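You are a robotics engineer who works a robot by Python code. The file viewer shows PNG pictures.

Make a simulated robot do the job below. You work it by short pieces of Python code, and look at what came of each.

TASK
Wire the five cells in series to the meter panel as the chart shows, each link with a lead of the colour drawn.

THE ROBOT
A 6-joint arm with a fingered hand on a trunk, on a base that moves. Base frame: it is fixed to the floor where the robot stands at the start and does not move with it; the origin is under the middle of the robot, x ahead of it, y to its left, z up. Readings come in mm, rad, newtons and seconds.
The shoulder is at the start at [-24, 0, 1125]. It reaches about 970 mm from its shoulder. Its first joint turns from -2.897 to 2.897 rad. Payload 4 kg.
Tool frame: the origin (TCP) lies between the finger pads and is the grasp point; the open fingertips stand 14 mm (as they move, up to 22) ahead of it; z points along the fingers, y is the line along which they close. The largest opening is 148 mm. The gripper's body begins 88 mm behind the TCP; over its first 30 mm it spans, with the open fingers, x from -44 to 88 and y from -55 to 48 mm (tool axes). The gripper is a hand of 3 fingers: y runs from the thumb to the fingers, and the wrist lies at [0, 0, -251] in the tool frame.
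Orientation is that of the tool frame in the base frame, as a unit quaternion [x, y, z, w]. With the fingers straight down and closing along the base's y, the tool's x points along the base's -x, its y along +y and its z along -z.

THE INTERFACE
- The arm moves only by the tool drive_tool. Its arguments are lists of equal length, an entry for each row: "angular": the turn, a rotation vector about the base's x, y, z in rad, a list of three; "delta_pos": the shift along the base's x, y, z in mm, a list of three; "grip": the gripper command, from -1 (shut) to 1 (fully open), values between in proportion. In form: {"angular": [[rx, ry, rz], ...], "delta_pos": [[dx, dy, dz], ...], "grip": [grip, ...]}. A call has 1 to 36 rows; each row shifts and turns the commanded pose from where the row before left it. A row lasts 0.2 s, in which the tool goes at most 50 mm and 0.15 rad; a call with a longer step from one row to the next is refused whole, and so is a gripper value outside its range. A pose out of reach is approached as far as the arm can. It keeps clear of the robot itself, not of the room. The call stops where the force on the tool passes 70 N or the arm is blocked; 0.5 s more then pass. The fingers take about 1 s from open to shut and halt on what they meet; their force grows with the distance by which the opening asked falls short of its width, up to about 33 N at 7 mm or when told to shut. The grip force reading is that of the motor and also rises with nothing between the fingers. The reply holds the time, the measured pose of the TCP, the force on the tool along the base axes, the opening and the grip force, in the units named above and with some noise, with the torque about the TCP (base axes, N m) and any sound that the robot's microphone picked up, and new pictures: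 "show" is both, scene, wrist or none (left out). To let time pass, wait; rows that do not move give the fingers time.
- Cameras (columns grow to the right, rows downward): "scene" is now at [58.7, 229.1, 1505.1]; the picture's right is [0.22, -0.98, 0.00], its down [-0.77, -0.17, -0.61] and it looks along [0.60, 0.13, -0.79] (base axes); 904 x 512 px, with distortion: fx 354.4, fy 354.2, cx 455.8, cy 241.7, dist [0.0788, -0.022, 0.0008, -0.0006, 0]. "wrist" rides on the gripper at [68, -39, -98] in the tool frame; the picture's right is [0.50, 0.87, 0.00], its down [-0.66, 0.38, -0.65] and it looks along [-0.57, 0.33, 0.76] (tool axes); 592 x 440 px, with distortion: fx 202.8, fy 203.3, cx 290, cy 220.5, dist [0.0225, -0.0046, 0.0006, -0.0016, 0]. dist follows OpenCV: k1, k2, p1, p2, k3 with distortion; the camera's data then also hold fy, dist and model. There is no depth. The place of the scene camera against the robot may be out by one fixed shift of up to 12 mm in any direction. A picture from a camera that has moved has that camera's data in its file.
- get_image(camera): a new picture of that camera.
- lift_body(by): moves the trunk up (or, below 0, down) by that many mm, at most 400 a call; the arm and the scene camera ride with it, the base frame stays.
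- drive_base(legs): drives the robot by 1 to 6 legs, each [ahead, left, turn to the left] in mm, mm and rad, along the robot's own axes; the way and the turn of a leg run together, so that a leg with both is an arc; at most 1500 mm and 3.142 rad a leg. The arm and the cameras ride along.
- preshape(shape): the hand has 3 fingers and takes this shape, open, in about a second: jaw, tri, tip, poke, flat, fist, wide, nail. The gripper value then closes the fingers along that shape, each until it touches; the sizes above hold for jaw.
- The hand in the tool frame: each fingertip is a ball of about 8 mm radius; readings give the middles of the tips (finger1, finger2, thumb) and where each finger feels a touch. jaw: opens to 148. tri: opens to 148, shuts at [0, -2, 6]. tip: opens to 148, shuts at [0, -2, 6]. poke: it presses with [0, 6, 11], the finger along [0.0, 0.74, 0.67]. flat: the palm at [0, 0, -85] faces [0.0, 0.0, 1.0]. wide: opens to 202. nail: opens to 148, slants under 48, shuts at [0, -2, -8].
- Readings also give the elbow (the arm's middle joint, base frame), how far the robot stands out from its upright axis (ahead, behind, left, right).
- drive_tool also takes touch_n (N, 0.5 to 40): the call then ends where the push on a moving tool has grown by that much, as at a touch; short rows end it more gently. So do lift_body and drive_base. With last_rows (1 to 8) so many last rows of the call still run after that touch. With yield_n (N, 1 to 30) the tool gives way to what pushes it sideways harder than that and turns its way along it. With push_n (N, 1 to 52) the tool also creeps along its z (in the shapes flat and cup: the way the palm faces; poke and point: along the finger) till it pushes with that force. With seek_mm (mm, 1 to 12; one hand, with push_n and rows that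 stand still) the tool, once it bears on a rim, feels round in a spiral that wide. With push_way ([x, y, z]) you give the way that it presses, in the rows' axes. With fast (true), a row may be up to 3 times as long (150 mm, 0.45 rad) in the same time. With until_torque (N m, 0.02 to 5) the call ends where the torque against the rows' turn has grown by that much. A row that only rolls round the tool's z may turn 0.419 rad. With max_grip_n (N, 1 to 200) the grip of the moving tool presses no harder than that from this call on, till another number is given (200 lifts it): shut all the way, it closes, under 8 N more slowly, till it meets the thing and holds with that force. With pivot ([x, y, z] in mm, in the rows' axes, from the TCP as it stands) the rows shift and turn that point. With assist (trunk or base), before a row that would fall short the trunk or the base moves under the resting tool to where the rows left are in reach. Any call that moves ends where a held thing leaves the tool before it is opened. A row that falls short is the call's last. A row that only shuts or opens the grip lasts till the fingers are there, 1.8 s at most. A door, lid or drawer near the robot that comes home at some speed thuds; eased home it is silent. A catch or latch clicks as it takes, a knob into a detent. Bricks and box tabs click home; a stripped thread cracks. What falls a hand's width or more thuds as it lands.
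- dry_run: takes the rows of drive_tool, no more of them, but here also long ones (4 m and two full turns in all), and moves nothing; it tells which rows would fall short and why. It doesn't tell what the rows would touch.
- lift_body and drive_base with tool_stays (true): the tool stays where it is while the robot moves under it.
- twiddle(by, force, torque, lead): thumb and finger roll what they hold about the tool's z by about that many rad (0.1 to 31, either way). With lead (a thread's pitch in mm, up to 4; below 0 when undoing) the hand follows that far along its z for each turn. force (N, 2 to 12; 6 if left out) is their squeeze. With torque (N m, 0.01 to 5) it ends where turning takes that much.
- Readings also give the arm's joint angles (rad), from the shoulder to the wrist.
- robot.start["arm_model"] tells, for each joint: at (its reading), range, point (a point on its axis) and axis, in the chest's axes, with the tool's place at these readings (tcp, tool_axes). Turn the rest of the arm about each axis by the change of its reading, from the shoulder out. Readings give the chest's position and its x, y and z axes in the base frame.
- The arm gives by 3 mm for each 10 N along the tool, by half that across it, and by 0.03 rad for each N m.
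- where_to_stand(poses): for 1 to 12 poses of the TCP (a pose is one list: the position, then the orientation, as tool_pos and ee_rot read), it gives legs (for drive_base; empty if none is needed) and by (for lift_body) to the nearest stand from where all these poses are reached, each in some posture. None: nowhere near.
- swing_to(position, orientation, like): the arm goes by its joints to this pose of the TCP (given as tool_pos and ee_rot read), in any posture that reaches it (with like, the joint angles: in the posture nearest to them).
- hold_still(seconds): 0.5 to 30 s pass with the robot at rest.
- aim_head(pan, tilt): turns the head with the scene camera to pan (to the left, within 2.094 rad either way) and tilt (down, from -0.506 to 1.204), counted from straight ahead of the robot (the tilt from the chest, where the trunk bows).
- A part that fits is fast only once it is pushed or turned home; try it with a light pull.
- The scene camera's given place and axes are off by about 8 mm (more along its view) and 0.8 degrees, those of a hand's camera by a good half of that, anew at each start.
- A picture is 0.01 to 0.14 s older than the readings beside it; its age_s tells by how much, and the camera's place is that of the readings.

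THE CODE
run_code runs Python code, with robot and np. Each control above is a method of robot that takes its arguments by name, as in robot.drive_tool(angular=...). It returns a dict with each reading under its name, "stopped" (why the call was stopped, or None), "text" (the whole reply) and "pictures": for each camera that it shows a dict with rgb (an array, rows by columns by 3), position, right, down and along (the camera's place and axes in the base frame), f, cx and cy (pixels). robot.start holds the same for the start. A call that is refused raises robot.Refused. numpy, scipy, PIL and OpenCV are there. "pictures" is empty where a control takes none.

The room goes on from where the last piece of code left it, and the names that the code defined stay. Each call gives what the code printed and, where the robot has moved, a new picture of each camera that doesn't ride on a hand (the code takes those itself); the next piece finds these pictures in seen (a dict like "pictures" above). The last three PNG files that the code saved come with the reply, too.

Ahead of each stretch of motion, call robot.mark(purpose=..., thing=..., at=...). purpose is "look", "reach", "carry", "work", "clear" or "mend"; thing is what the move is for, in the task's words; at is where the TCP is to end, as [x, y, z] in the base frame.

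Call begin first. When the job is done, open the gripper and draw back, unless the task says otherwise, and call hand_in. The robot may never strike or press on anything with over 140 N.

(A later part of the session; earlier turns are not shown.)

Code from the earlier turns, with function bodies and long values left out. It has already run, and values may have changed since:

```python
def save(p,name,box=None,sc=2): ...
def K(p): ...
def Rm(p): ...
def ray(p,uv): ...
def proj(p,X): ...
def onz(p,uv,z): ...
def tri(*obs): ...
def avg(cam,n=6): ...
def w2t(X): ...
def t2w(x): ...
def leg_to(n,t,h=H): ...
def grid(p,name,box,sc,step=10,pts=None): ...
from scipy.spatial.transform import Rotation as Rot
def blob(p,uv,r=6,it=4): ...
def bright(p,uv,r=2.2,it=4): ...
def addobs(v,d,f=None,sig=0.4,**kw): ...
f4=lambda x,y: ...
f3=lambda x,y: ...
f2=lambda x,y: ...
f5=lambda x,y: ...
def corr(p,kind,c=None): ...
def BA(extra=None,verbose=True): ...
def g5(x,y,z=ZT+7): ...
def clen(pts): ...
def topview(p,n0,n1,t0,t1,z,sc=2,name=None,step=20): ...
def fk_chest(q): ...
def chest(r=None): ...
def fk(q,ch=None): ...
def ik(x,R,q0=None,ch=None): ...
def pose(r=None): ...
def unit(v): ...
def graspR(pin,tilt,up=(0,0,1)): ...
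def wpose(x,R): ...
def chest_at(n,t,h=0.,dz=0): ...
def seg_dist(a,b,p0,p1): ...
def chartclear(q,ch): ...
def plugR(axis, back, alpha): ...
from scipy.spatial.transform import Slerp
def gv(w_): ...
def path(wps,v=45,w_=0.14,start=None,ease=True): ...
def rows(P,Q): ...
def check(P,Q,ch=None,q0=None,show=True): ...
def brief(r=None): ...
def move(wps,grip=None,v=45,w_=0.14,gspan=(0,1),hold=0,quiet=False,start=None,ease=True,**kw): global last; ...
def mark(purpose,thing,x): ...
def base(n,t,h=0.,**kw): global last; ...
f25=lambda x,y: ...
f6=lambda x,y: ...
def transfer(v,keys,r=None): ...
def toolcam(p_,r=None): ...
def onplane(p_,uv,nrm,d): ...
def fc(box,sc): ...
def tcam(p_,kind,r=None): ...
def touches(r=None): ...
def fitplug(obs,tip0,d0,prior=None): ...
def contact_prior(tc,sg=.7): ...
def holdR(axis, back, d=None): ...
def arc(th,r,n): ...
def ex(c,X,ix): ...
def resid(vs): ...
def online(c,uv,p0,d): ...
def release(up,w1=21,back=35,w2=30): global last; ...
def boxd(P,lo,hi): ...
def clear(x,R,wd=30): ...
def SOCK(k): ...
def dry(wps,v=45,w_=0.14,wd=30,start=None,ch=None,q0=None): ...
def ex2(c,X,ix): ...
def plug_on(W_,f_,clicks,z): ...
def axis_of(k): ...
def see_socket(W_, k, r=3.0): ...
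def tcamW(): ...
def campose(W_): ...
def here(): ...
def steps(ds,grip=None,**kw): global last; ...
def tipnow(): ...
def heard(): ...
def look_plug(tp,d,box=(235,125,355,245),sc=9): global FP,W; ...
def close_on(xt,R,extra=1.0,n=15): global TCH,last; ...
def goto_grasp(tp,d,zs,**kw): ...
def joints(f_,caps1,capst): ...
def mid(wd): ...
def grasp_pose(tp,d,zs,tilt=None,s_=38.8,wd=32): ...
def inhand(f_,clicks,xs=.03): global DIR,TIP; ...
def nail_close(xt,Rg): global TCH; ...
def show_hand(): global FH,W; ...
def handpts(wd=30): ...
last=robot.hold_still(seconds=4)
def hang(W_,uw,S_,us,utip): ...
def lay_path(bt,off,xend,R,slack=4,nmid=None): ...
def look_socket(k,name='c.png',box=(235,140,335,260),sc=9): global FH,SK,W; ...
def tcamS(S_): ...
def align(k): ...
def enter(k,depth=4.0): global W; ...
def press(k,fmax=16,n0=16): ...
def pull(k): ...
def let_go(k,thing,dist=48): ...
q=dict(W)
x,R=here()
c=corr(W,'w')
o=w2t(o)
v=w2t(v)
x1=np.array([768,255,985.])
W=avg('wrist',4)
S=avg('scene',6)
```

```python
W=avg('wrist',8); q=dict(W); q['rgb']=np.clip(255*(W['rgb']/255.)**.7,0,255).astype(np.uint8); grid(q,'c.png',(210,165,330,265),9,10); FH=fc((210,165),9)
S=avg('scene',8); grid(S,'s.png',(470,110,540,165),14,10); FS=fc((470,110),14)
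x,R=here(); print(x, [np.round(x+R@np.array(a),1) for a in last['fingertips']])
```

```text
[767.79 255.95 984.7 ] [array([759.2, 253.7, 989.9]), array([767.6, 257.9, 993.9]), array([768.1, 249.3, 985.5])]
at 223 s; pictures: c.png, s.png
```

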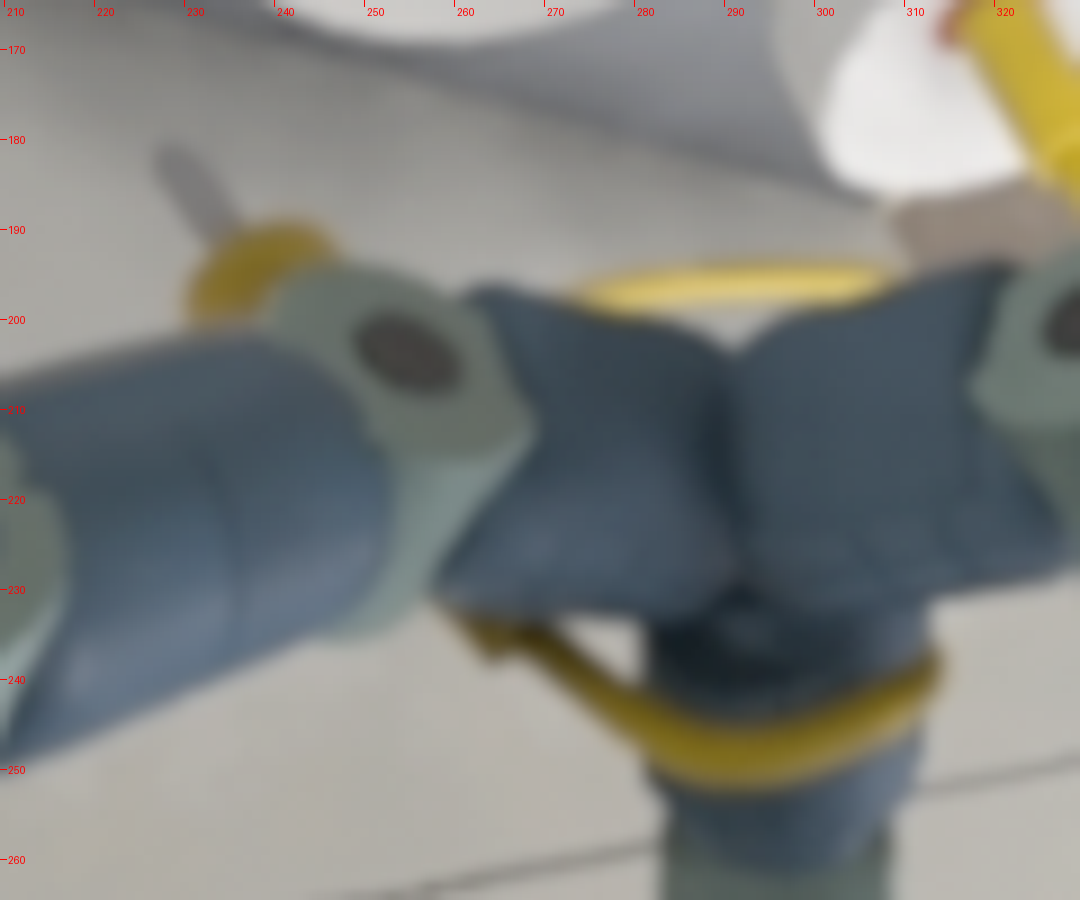

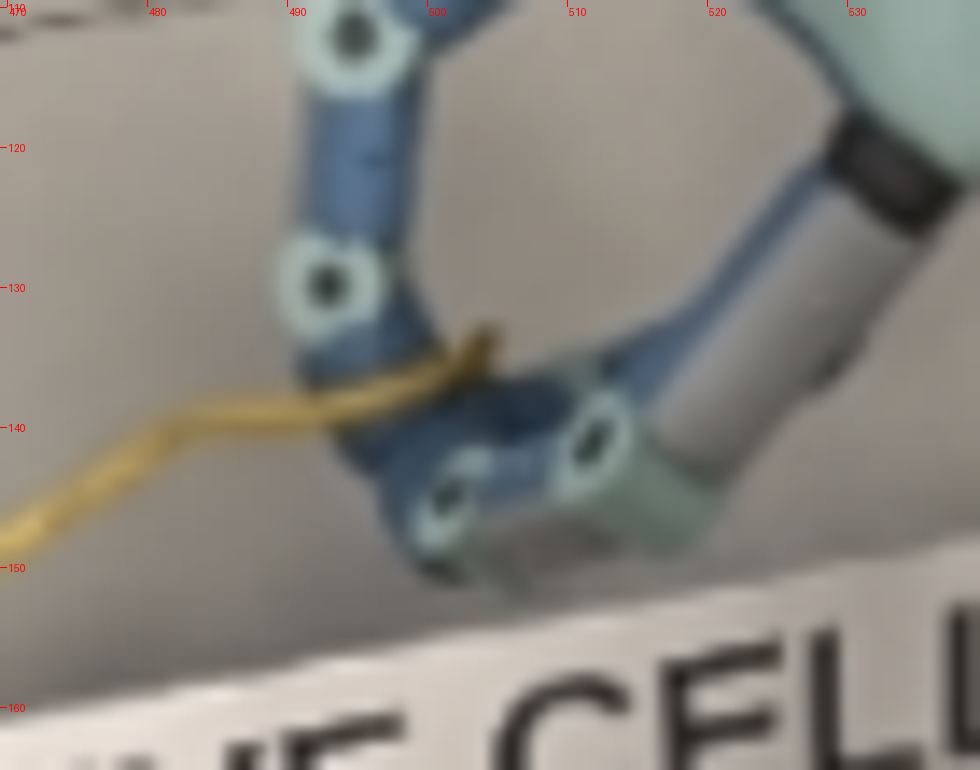

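```python
c=corr(W,'w'); cs=corr(S,'s')
for nm,uv in {'tip':(168,152),'front':(258,270),'rel':(520,625)}.items():
    o,v=ray(c,FH(*uv)); o=w2t(o); v=w2t(v)
    print(nm,[(d,np.round(o+v*d).tolist(),np.round((proj(cs,t2w(o+v*d))[0]+.5-(470,110))*14).tolist()) for d in (110,120,130,140,150,160,170,180)])
```

```text
tip [(110, [770.0, 221.0, 964.0], [623.0, 524.0]), (120, [776.0, 226.0, 958.0], [570.0, 534.0]), (130, [782.0, 232.0, 953.0], [517.0, 544.0]), (140, [787.0, 238.0, 947.0], [466.0, 553.0]), (150, [793.0, 244.0, 941.0], [415.0, 562.0]), (160, [799.0, 249.0, 935.0], [365.0, 571.0]), (170, [805.0, 255.0, 930.0], [317.0, 579.0]), (180, [811.0, 261.0, 924.0], [269.0, 588.0])]
front [(110, [771.0, 225.0, 971.0], [597.0, 491.0]), (120, [777.0, 231.0, 966.0], [541.0, 498.0]), (130, [783.0, 238.0, 960.0], [486.0, 505.0]), (140, [789.0, 244.0, 955.0], [432.0, 511.0]), (150, [795.0, 250.0, 950.0], [378.0, 518.0]), (160, [801.0, 256.0, 945.0], [326.0, 524.0]), (170, [807.0, 262.0, 940.0], [275.0, 531.0]), (180, [813.0, 268.0, 935.0], [224.0, 537.0])]
rel [(110, [773.0, 237.0, 993.0], [535.0, 376.0]), (120, [780.0, 245.0, 990.0], [472.0, 374.0]), (130, [786.0, 252.0, 987.0], [410.0, 371.0]), (140, [792.0, 259.0, 984.0], [349.0, 369.0]), (150, [798.0, 266.0, 981.0], [289.0, 366.0]), (160, [804.0, 274.0, 978.0], [229.0, 364.0]), (170, [810.0, 281.0, 975.0], [170.0, 362.0]), (180, [817.0, 288.0, 971.0], [112.0, 359.0])]
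at 223 s; pictures: none, as the robot has not moved
```

```python
a=np.radians(11); Tl=np.c_[(.866,-.5,0),(.5,.866,0),(0,0,1)]; Rv=np.c_[(-np.cos(a),0,np.sin(a)),(0,1,0),(-np.sin(a),0,-np.cos(a))]@Tl.T
Rv=Rot.from_matrix(Rv).as_matrix()
x1=np.array([766,200,962.]); x,R=here(); Rh=Slerp([0,1],Rot.from_matrix([R,Rv]))([.5]).as_matrix()
wp=[((772,226,978),Rh[0]),(x1,Rv)]
o=dry(wp,v=16,w_=.09,wd=0); print(clear(x1+[0,25,-42],Rv,0))
```

```text
rows 13 ikerr 0.0 maxdq 0.11 chart fore/hand 156 98 q min [0.14, 0.71, 1.01, -0.01, 1.18, -2.42] max [0.31, 0.83, 1.27, 0.7, 1.36, -1.19] end [0.14, 0.83, 1.01, -0.01, 1.36, -1.19]
{'panel': (35, 20, 13), 'chart': (9, 15, 5), 'table': (161, 5, 13), 'lids': (61, 5, 13), 'plugs': (127, 5, 0)}
every row is in reach
{'panel': (30, 20), 'chart': (23, 15), 'table': (119, 5), 'lids': (19, 5), 'plugs': (103, 2)}
at 225 s; pictures: scene
```

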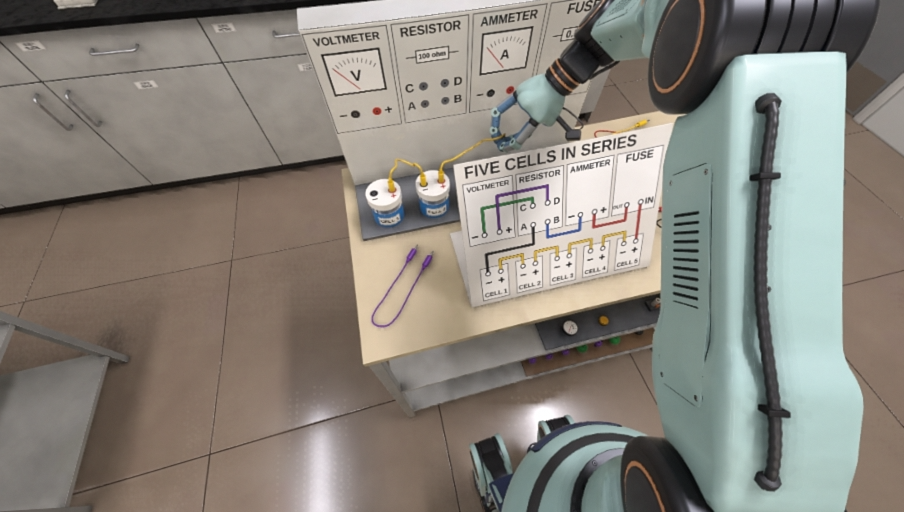

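```python
wp=[((784,228,978),Rh[0]),(x1,Rv)]
o=dry(wp,v=16,w_=.09,wd=0)
mark('mend','yellow plug that slipped, to the lid of cell 4',x1)
move(wp,v=16,w_=.09,hold=2)
W=avg('wrist',5); save(W,'w.png',None,2)
q=dict(W); q['rgb']=np.clip(255*(W['rgb']/255.)**.7,0,255).astype(np.uint8); grid(q,'c.png',(200,140,350,270),7,10); FH=fc((200,140),7)
```

```text
rows 13 ikerr 0.0 maxdq 0.11 chart fore/hand 156 98 q min [0.14, 0.73, 1.01, -0.01, 1.2, -2.42] max [0.31, 0.83, 1.27, 0.7, 1.36, -1.19] end [0.14, 0.83, 1.01, -0.01, 1.36, -1.19]
{'panel': (35, 20, 13), 'chart': (20, 15, 3), 'table': (161, 5, 13), 'lids': (61, 5, 13), 'plugs': (127, 5, 0)}
every row is in reach
t=230.4 x [769.4  200.42 961.4 ] z [-0.194, 0.004, -0.981] y [0.492, 0.866, -0.094] F [ 0.6  -0.95  0.4 ] w 0.0 gf 9.6 tips [[7.7, 3.2, -6.0], [-3.1, 5.8, -6.7], [0.6, -4.9, -4.6]] stop None
  | mean force: [-0.25, -0.28, -0.27]
  | joints allow a turn about the tool's z of: [4.189, -1.745]
  | stops so far: 1
at 231 s; pictures: scene, w.png, c.png
```

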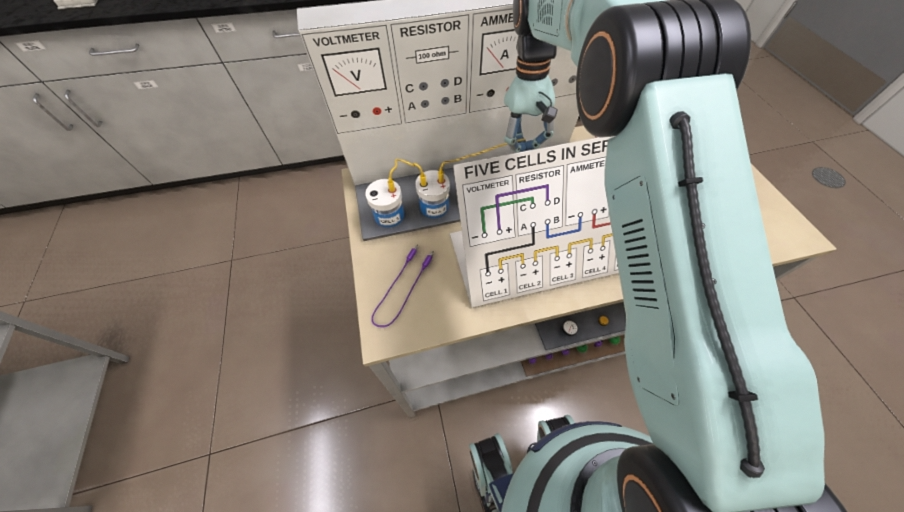

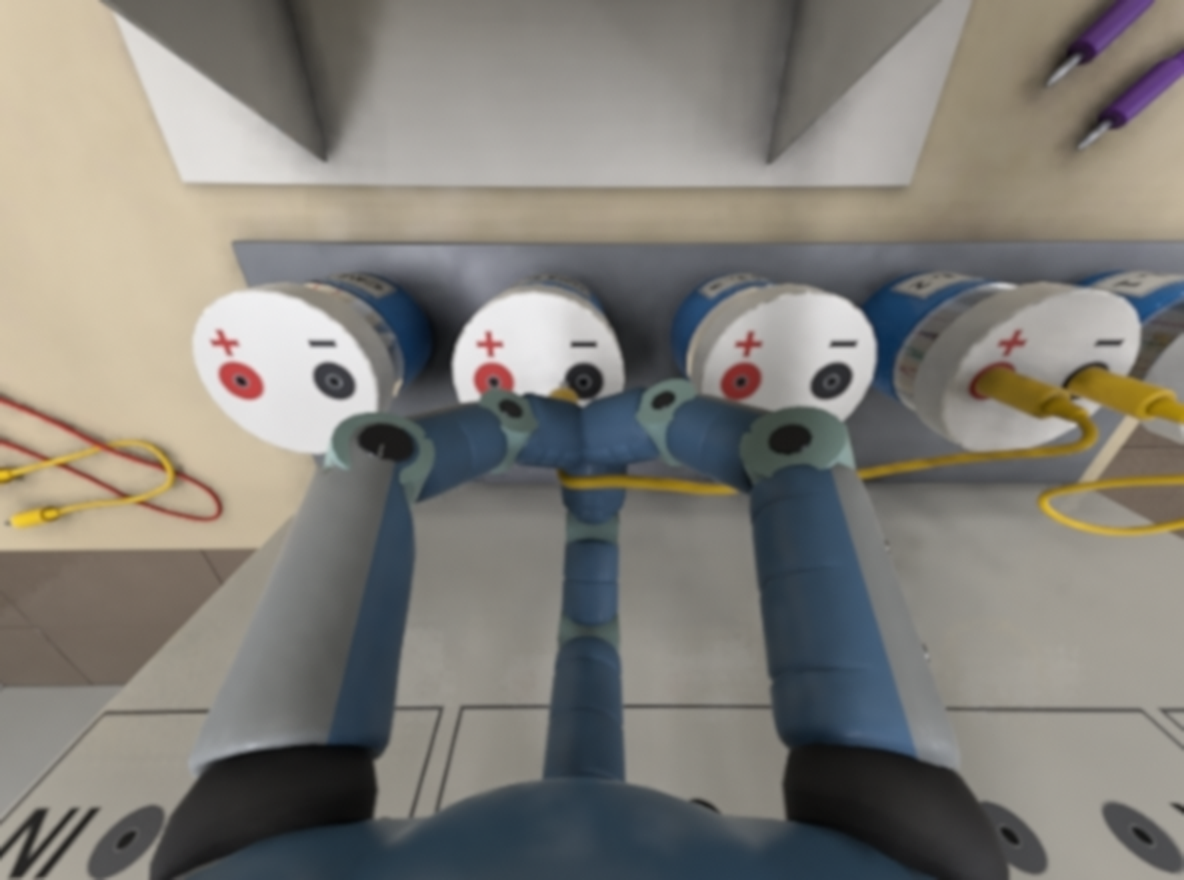

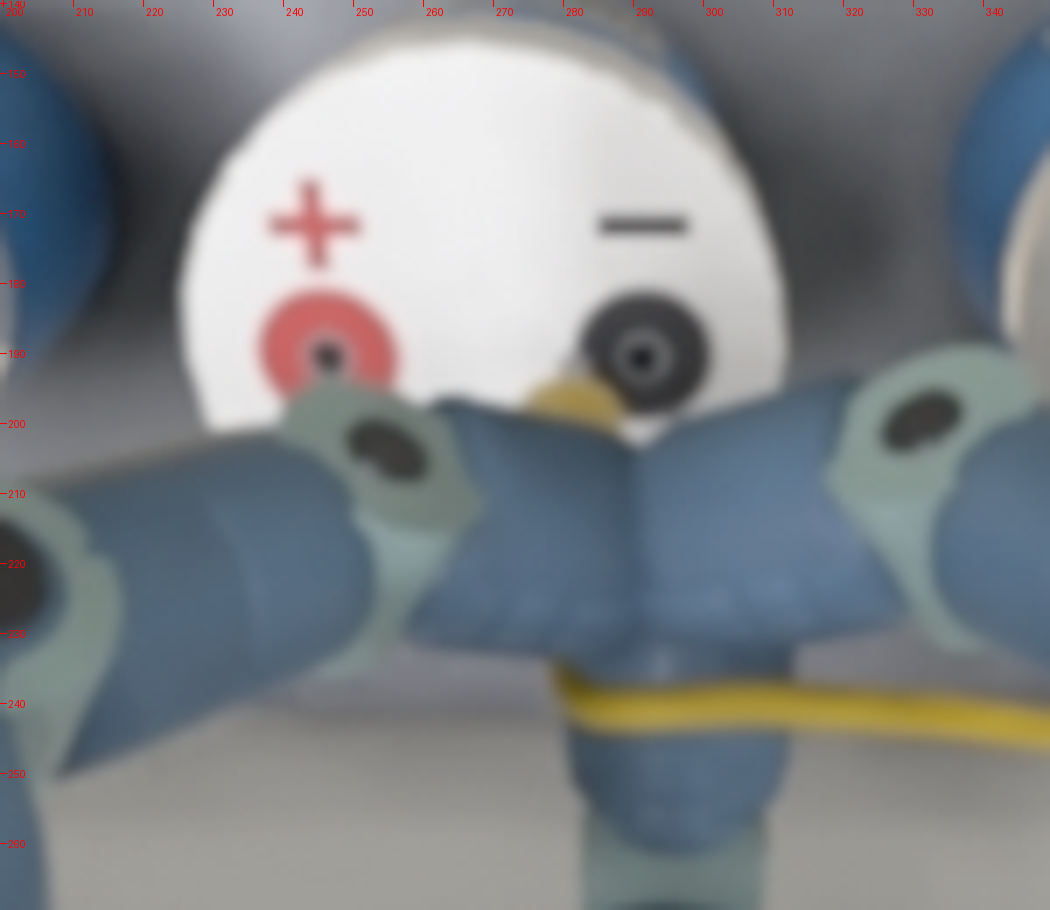

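```python
x2=np.array([766,204,922.])
mark('mend','lay the yellow plug on the lid of cell 4',x2)
move([((767,186,960),Rv),((767,186,950),Rv),((766,198,936),Rv),(x2,Rv)],v=8,hold=1,start=here())
W=avg('wrist',5); save(W,'w.png',None,2)
q=dict(W); q['rgb']=np.clip(255*(W['rgb']/255.)**.7,0,255).astype(np.uint8); grid(q,'c.png',(200,140,350,270),7,10); FH=fc((200,140),7)
```

```text
t=233.0 x [766.45 204.42 922.2 ] z [-0.194, 0.004, -0.981] y [0.492, 0.866, -0.094] F [-0.34  0.21 -0.6 ] w 0.0 gf 10.1 tips [[7.0, 3.6, -7.9], [-3.1, 5.8, -6.7], [0.6, -4.9, -4.6]] stop None
  | joints allow a turn about the tool's z of: [4.189, -1.745]
  | stops so far: 1
at 233 s; pictures: scene, w.png, c.png
```

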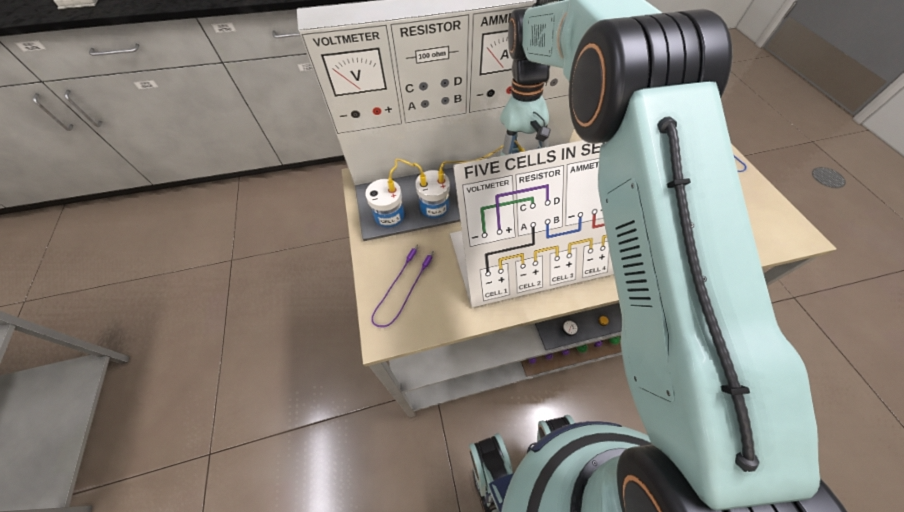

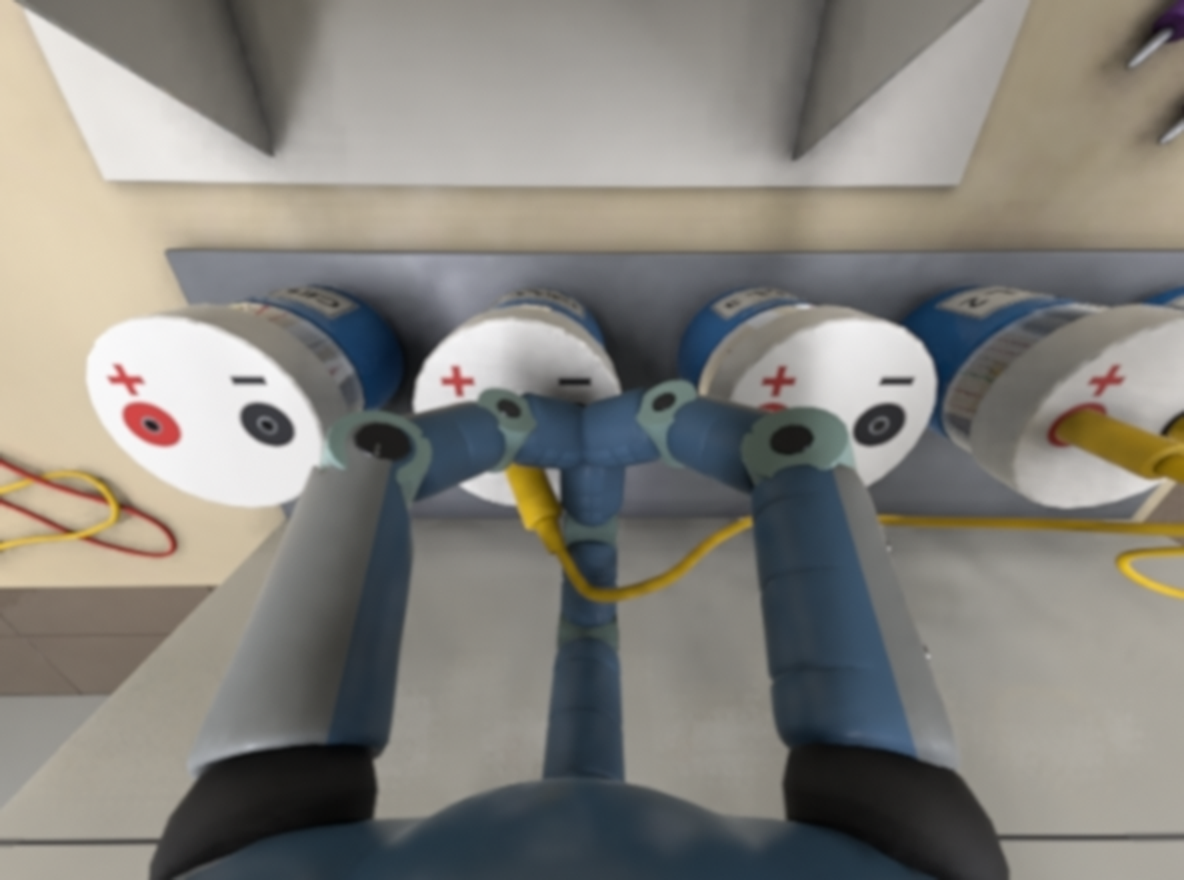

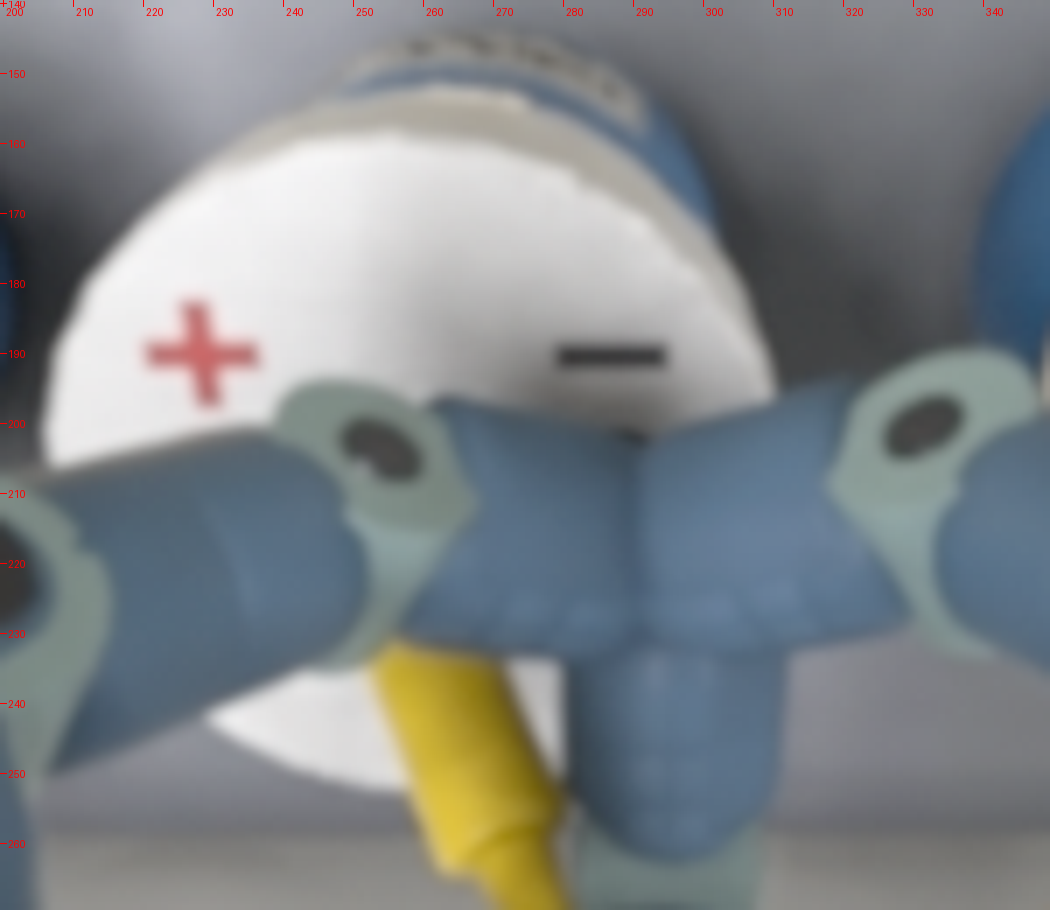

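```python
c=corr(W,'w')
for nm,uv in {'body@232':(261,232),'back':(270,259),'rel':(278,274),'apex':(303,298)}.items():
    o,v=ray(c,uv); o=w2t(o); v=w2t(v); print(nm,[(d,np.round(o+v*d).tolist()) for d in (110,120,130,140,150,160)])
print(here())
```

```text
body@232 [(110, [767.0, 189.0, 940.0]), (120, [772.0, 187.0, 931.0]), (130, [778.0, 186.0, 923.0]), (140, [783.0, 184.0, 915.0]), (150, [788.0, 183.0, 906.0]), (160, [794.0, 182.0, 898.0])]
back [(110, [779.0, 193.0, 948.0]), (120, [785.0, 193.0, 940.0]), (130, [792.0, 192.0, 932.0]), (140, [798.0, 191.0, 925.0]), (150, [804.0, 190.0, 917.0]), (160, [811.0, 189.0, 909.0])]
rel [(110, [785.0, 198.0, 952.0]), (120, [792.0, 197.0, 945.0]), (130, [799.0, 197.0, 938.0]), (140, [806.0, 196.0, 931.0]), (150, [813.0, 195.0, 924.0]), (160, [820.0, 195.0, 917.0])]
apex [(110, [793.0, 211.0, 961.0]), (120, [800.0, 211.0, 955.0]), (130, [808.0, 212.0, 948.0]), (140, [816.0, 212.0, 942.0]), (150, [823.0, 213.0, 935.0]), (160, [831.0, 213.0, 929.0])]
(array([766.87, 203.58, 922.43]), array([[-0.85,  0.49, -0.19],
       [ 0.5 ,  0.87,  0.  ],
       [ 0.17, -0.09, -0.98]]))
at 235 s; pictures: none, as the robot has not moved
```

```python
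x3=np.array([755,238,917.]); print(clear(x3,Rv,0))
mark('mend','lay the yellow plug on the lid of cell 4',x3)
move([((760,218,919),Rv),(x3,Rv)],v=7,hold=1,start=here())
W=avg('wrist',5); save(W,'w.png',None,2)
q=dict(W); q['rgb']=np.clip(255*(W['rgb']/255.)**.7,0,255).astype(np.uint8); grid(q,'c.png',(170,160,350,290),6,10); FH=fc((170,160),6)
```

```text
{'panel': (41, 20), 'chart': (15, 15), 'table': (116, 5), 'lids': (21, 5), 'plugs': (94, 2)}
t=237.3 x [754.97 236.04 915.9 ] z [-0.186, -0.006, -0.983] y [0.49, 0.866, -0.098] F [ 0.58 -0.59 -0.4 ] w 0.0 gf 9.8 tips [[6.9, 4.4, -6.9], [-3.1, 5.8, -6.7], [0.6, -4.9, -4.6]] stop None
  | joints allow a turn about the tool's z of: [4.014, -1.745]
  | stops so far: 1
at 238 s; pictures: scene, w.png, c.png
```

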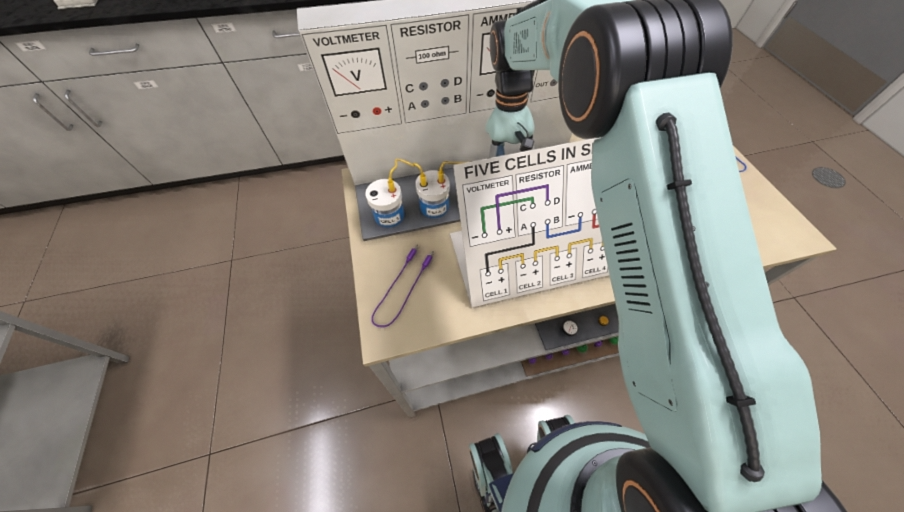

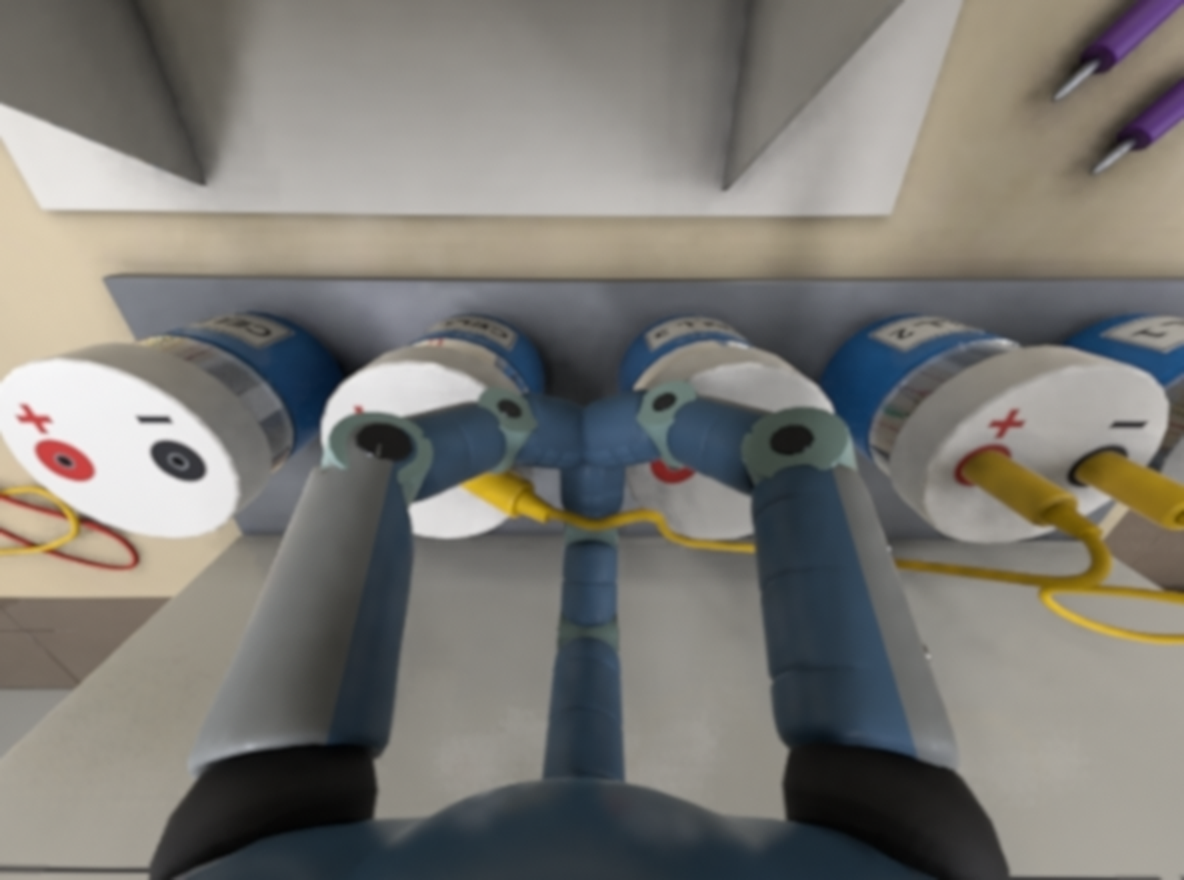

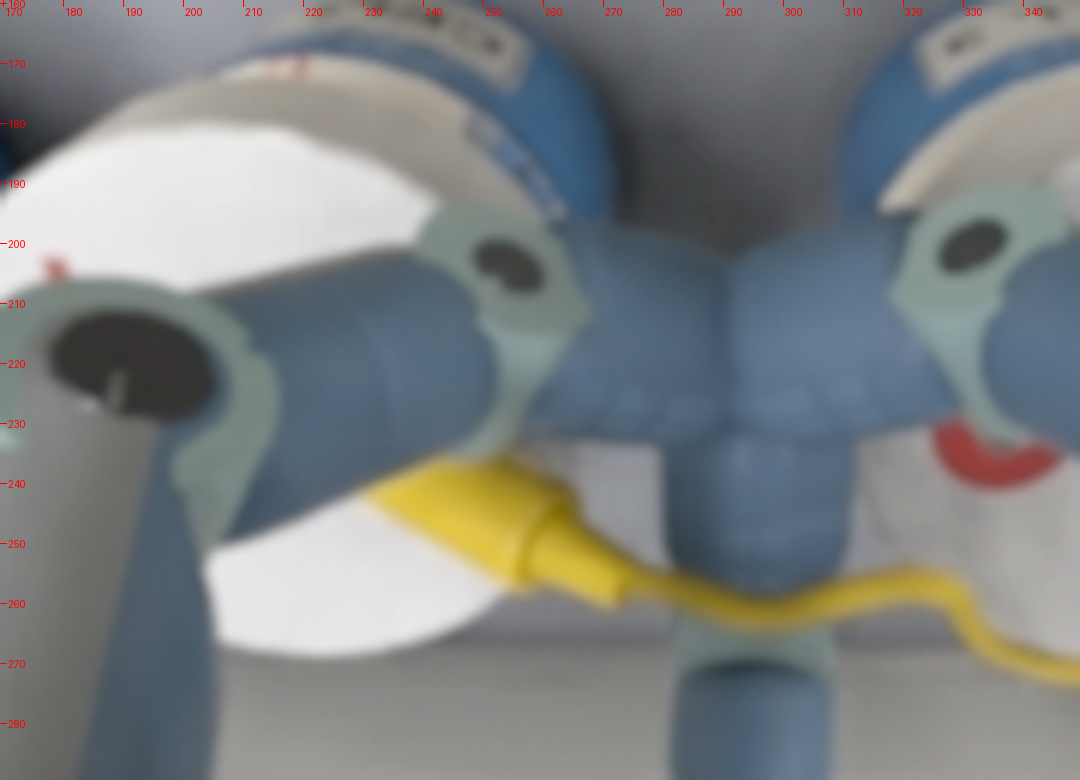

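```python
def leanR(lean,yaw):
    R_=Rot.from_rotvec([0,np.radians(lean),0])*Rot.from_rotvec([0,0,np.radians(yaw)])*Rot.from_matrix(np.c_[(-1,0,0),(0,1,0),(0,0,-1)]@Tl.T); return R_.as_matrix()
print(leanR(11,0)-Rv)
R4=leanR(14,22); x4=np.array([738,230,922.]); print(R4@np.array([68,-39,-98]),R4@np.array([-.866,.5,0]),clear(x4,R4,70))
o=dry([(x4,R4)],v=4,w_=.06,wd=70)
```

```text
[[ 0.  0. -0.]
 [ 0.  0.  0.]
 [ 0.  0.  0.]]
[-46.9  -29.16 112.69] [ 0.9   0.37 -0.22] {'panel': (45, 20), 'chart': (8, 15), 'table': (113, 5), 'lids': (14, 5), 'plugs': (113, 7)}
rows 8 ikerr 0.0 maxdq 0.06 chart fore/hand 159 106 q min [0.09, 0.82, 1.15, -0.01, 1.21, -1.52] max [0.1, 0.83, 1.16, -0.01, 1.27, -1.13] end [0.1, 0.82, 1.16, -0.01, 1.27, -1.52]
{'panel': (42, 20, 0), 'chart': (8, 15, 6), 'table': (108, 5, 0), 'lids': (14, 5, 5), 'plugs': (82, 2, 0)}
every row is in reach
at 240 s; pictures: scene
```

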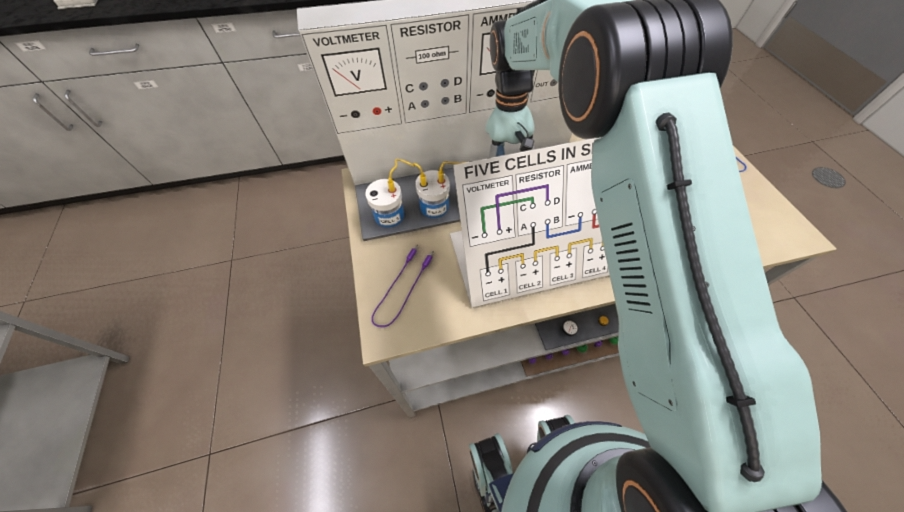

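```python
x4=np.array([741,230,922.])
mark('mend','free the yellow cord from the finger',x4)
move([(x4,R4)],grip=gv(66),v=4,w_=.06,hold=2,start=here())
W=avg('wrist',5); save(W,'w.png',None,2)
```

```text
t=242.3 x [741.37 230.95 923.2 ] z [-0.246, 0.007, -0.969] y [0.131, 0.991, -0.026] F [ 0.55  0.13 -0.1 ] w 65.9 gf 0.0 tips [[34.5, 19.9, 1.9], [-34.1, 20.6, 2.4], [0.0, -41.2, 2.0]] stop None
  | mean force: [-0.09, -0.19, -0.19]
  | joints allow a turn about the tool's z of: [4.538, -1.396]
  | stops so far: 1
at 242 s; pictures: scene, w.png
```

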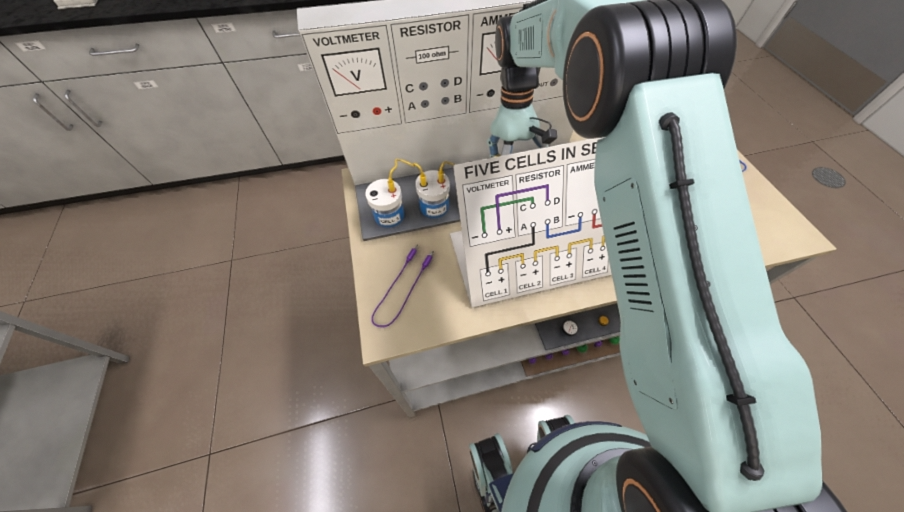

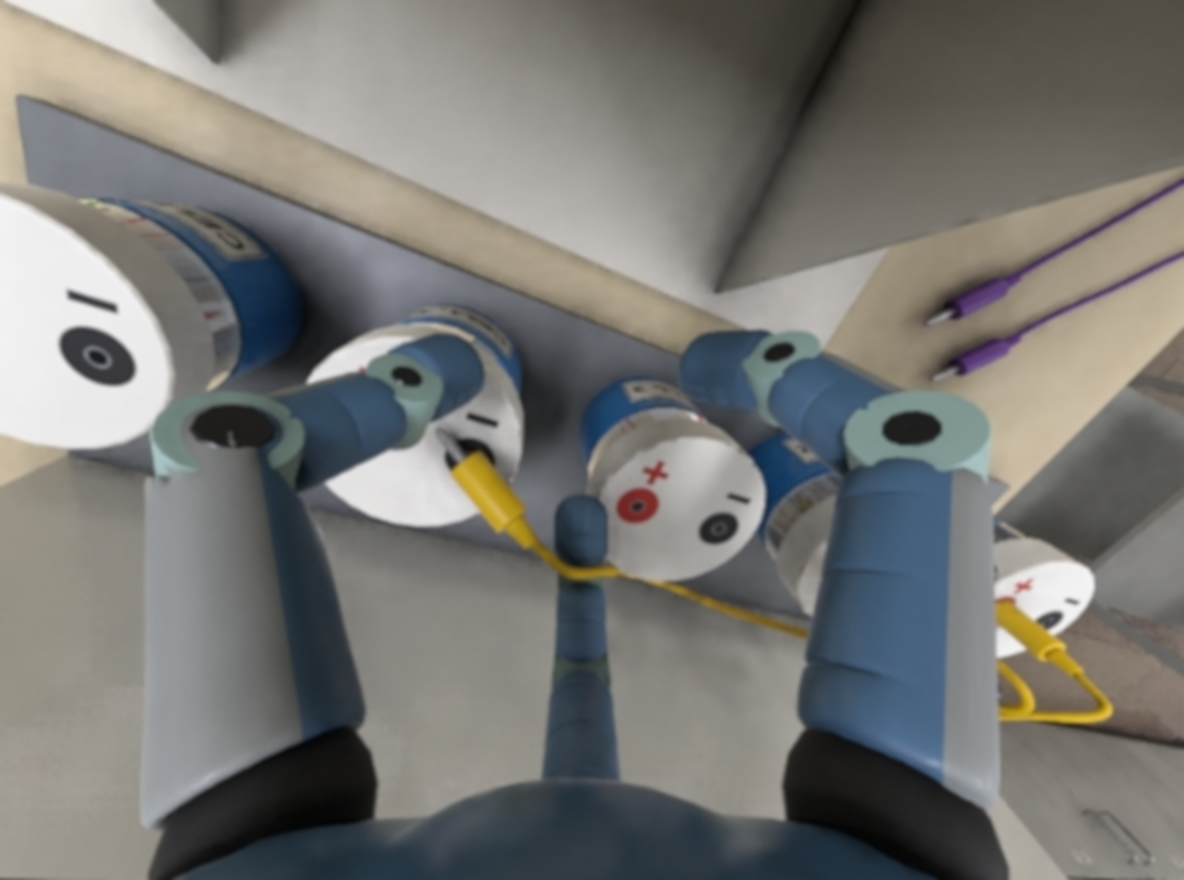

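```python
x,R=here(); f2=x+R@np.array(last['fingertips'][1]); print(f2)
R5=leanR(4,48); x5=f2+[-3,0,4]-R5@np.array([-44,25.5,6]); print(x5,clear(x5,R5,86))
o=dry([(x5,R5)],v=5,w_=.08,wd=86)
if clear(x5,R5,86)['chart'][0]>=7:
    mark('mend','free the yellow cord from the finger',x5)
    move([(x5,R5)],grip=gv(86),v=5,w_=.08,hold=2,start=(x,R))
    W=avg('wrist',5); save(W,'w.png',None,2)
```

```text
[776.24 246.4  912.59]
[739.78 208.55 924.95] {'panel': (83, 7), 'chart': (16, 15), 'table': (123, 5), 'lids': (24, 5), 'plugs': (102, 7)}
rows 8 ikerr 0.0 maxdq 0.08 chart fore/hand 149 86 q min [0.1, 0.7, 1.13, -0.01, 1.01, -2.03] max [0.14, 0.83, 1.37, 0.01, 1.29, -1.53] end [0.14, 0.7, 1.37, 0.01, 1.01, -2.03]
{'panel': (41, 20, 0), 'chart': (10, 15, 2), 'table': (112, 5, 0), 'lids': (13, 5, 0), 'plugs': (102, 7, 7)}
every row is in reach
t=244.4 x [739.2  207.49 924.1 ] z [-0.069, -0.002, -0.998] y [-0.311, 0.95, 0.019] F [ 0.04  1.03 -0.4 ] w 84.9 gf 0.1 tips [[42.8, 25.3, 6.2], [-44.0, 25.5, 6.1], [-0.2, -49.9, 6.4]] stop None
  | mean force: [0.05, -0.29, -0.18]
  | joints allow a turn about the tool's z of: [4.887, -0.873]
  | stops so far: 1
at 244 s; pictures: scene, w.png
```

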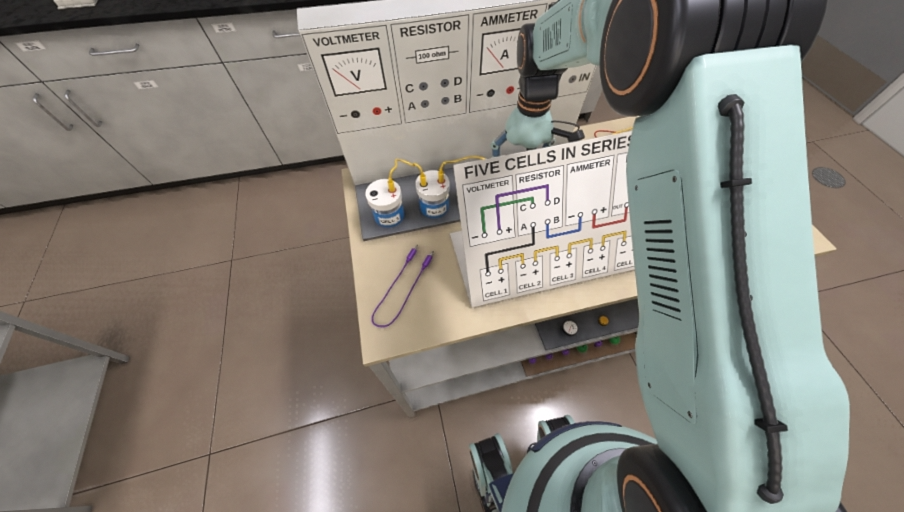

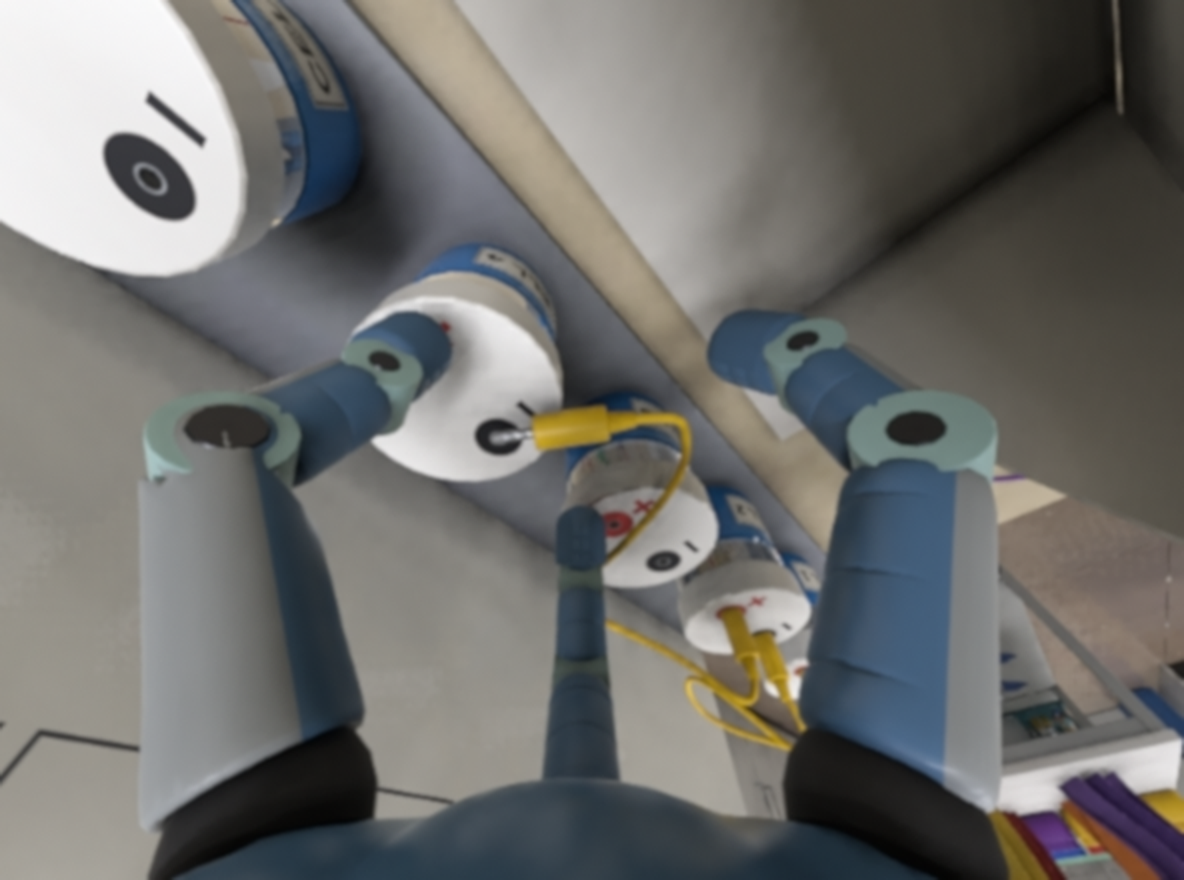

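```python
W=avg('wrist',5); save(W,'w.png',None,2); grid(W,'c.png',(220,170,370,300),7,10); FP=fc((220,170),7)
```

```text
at 244 s; pictures: w.png, c.png
```

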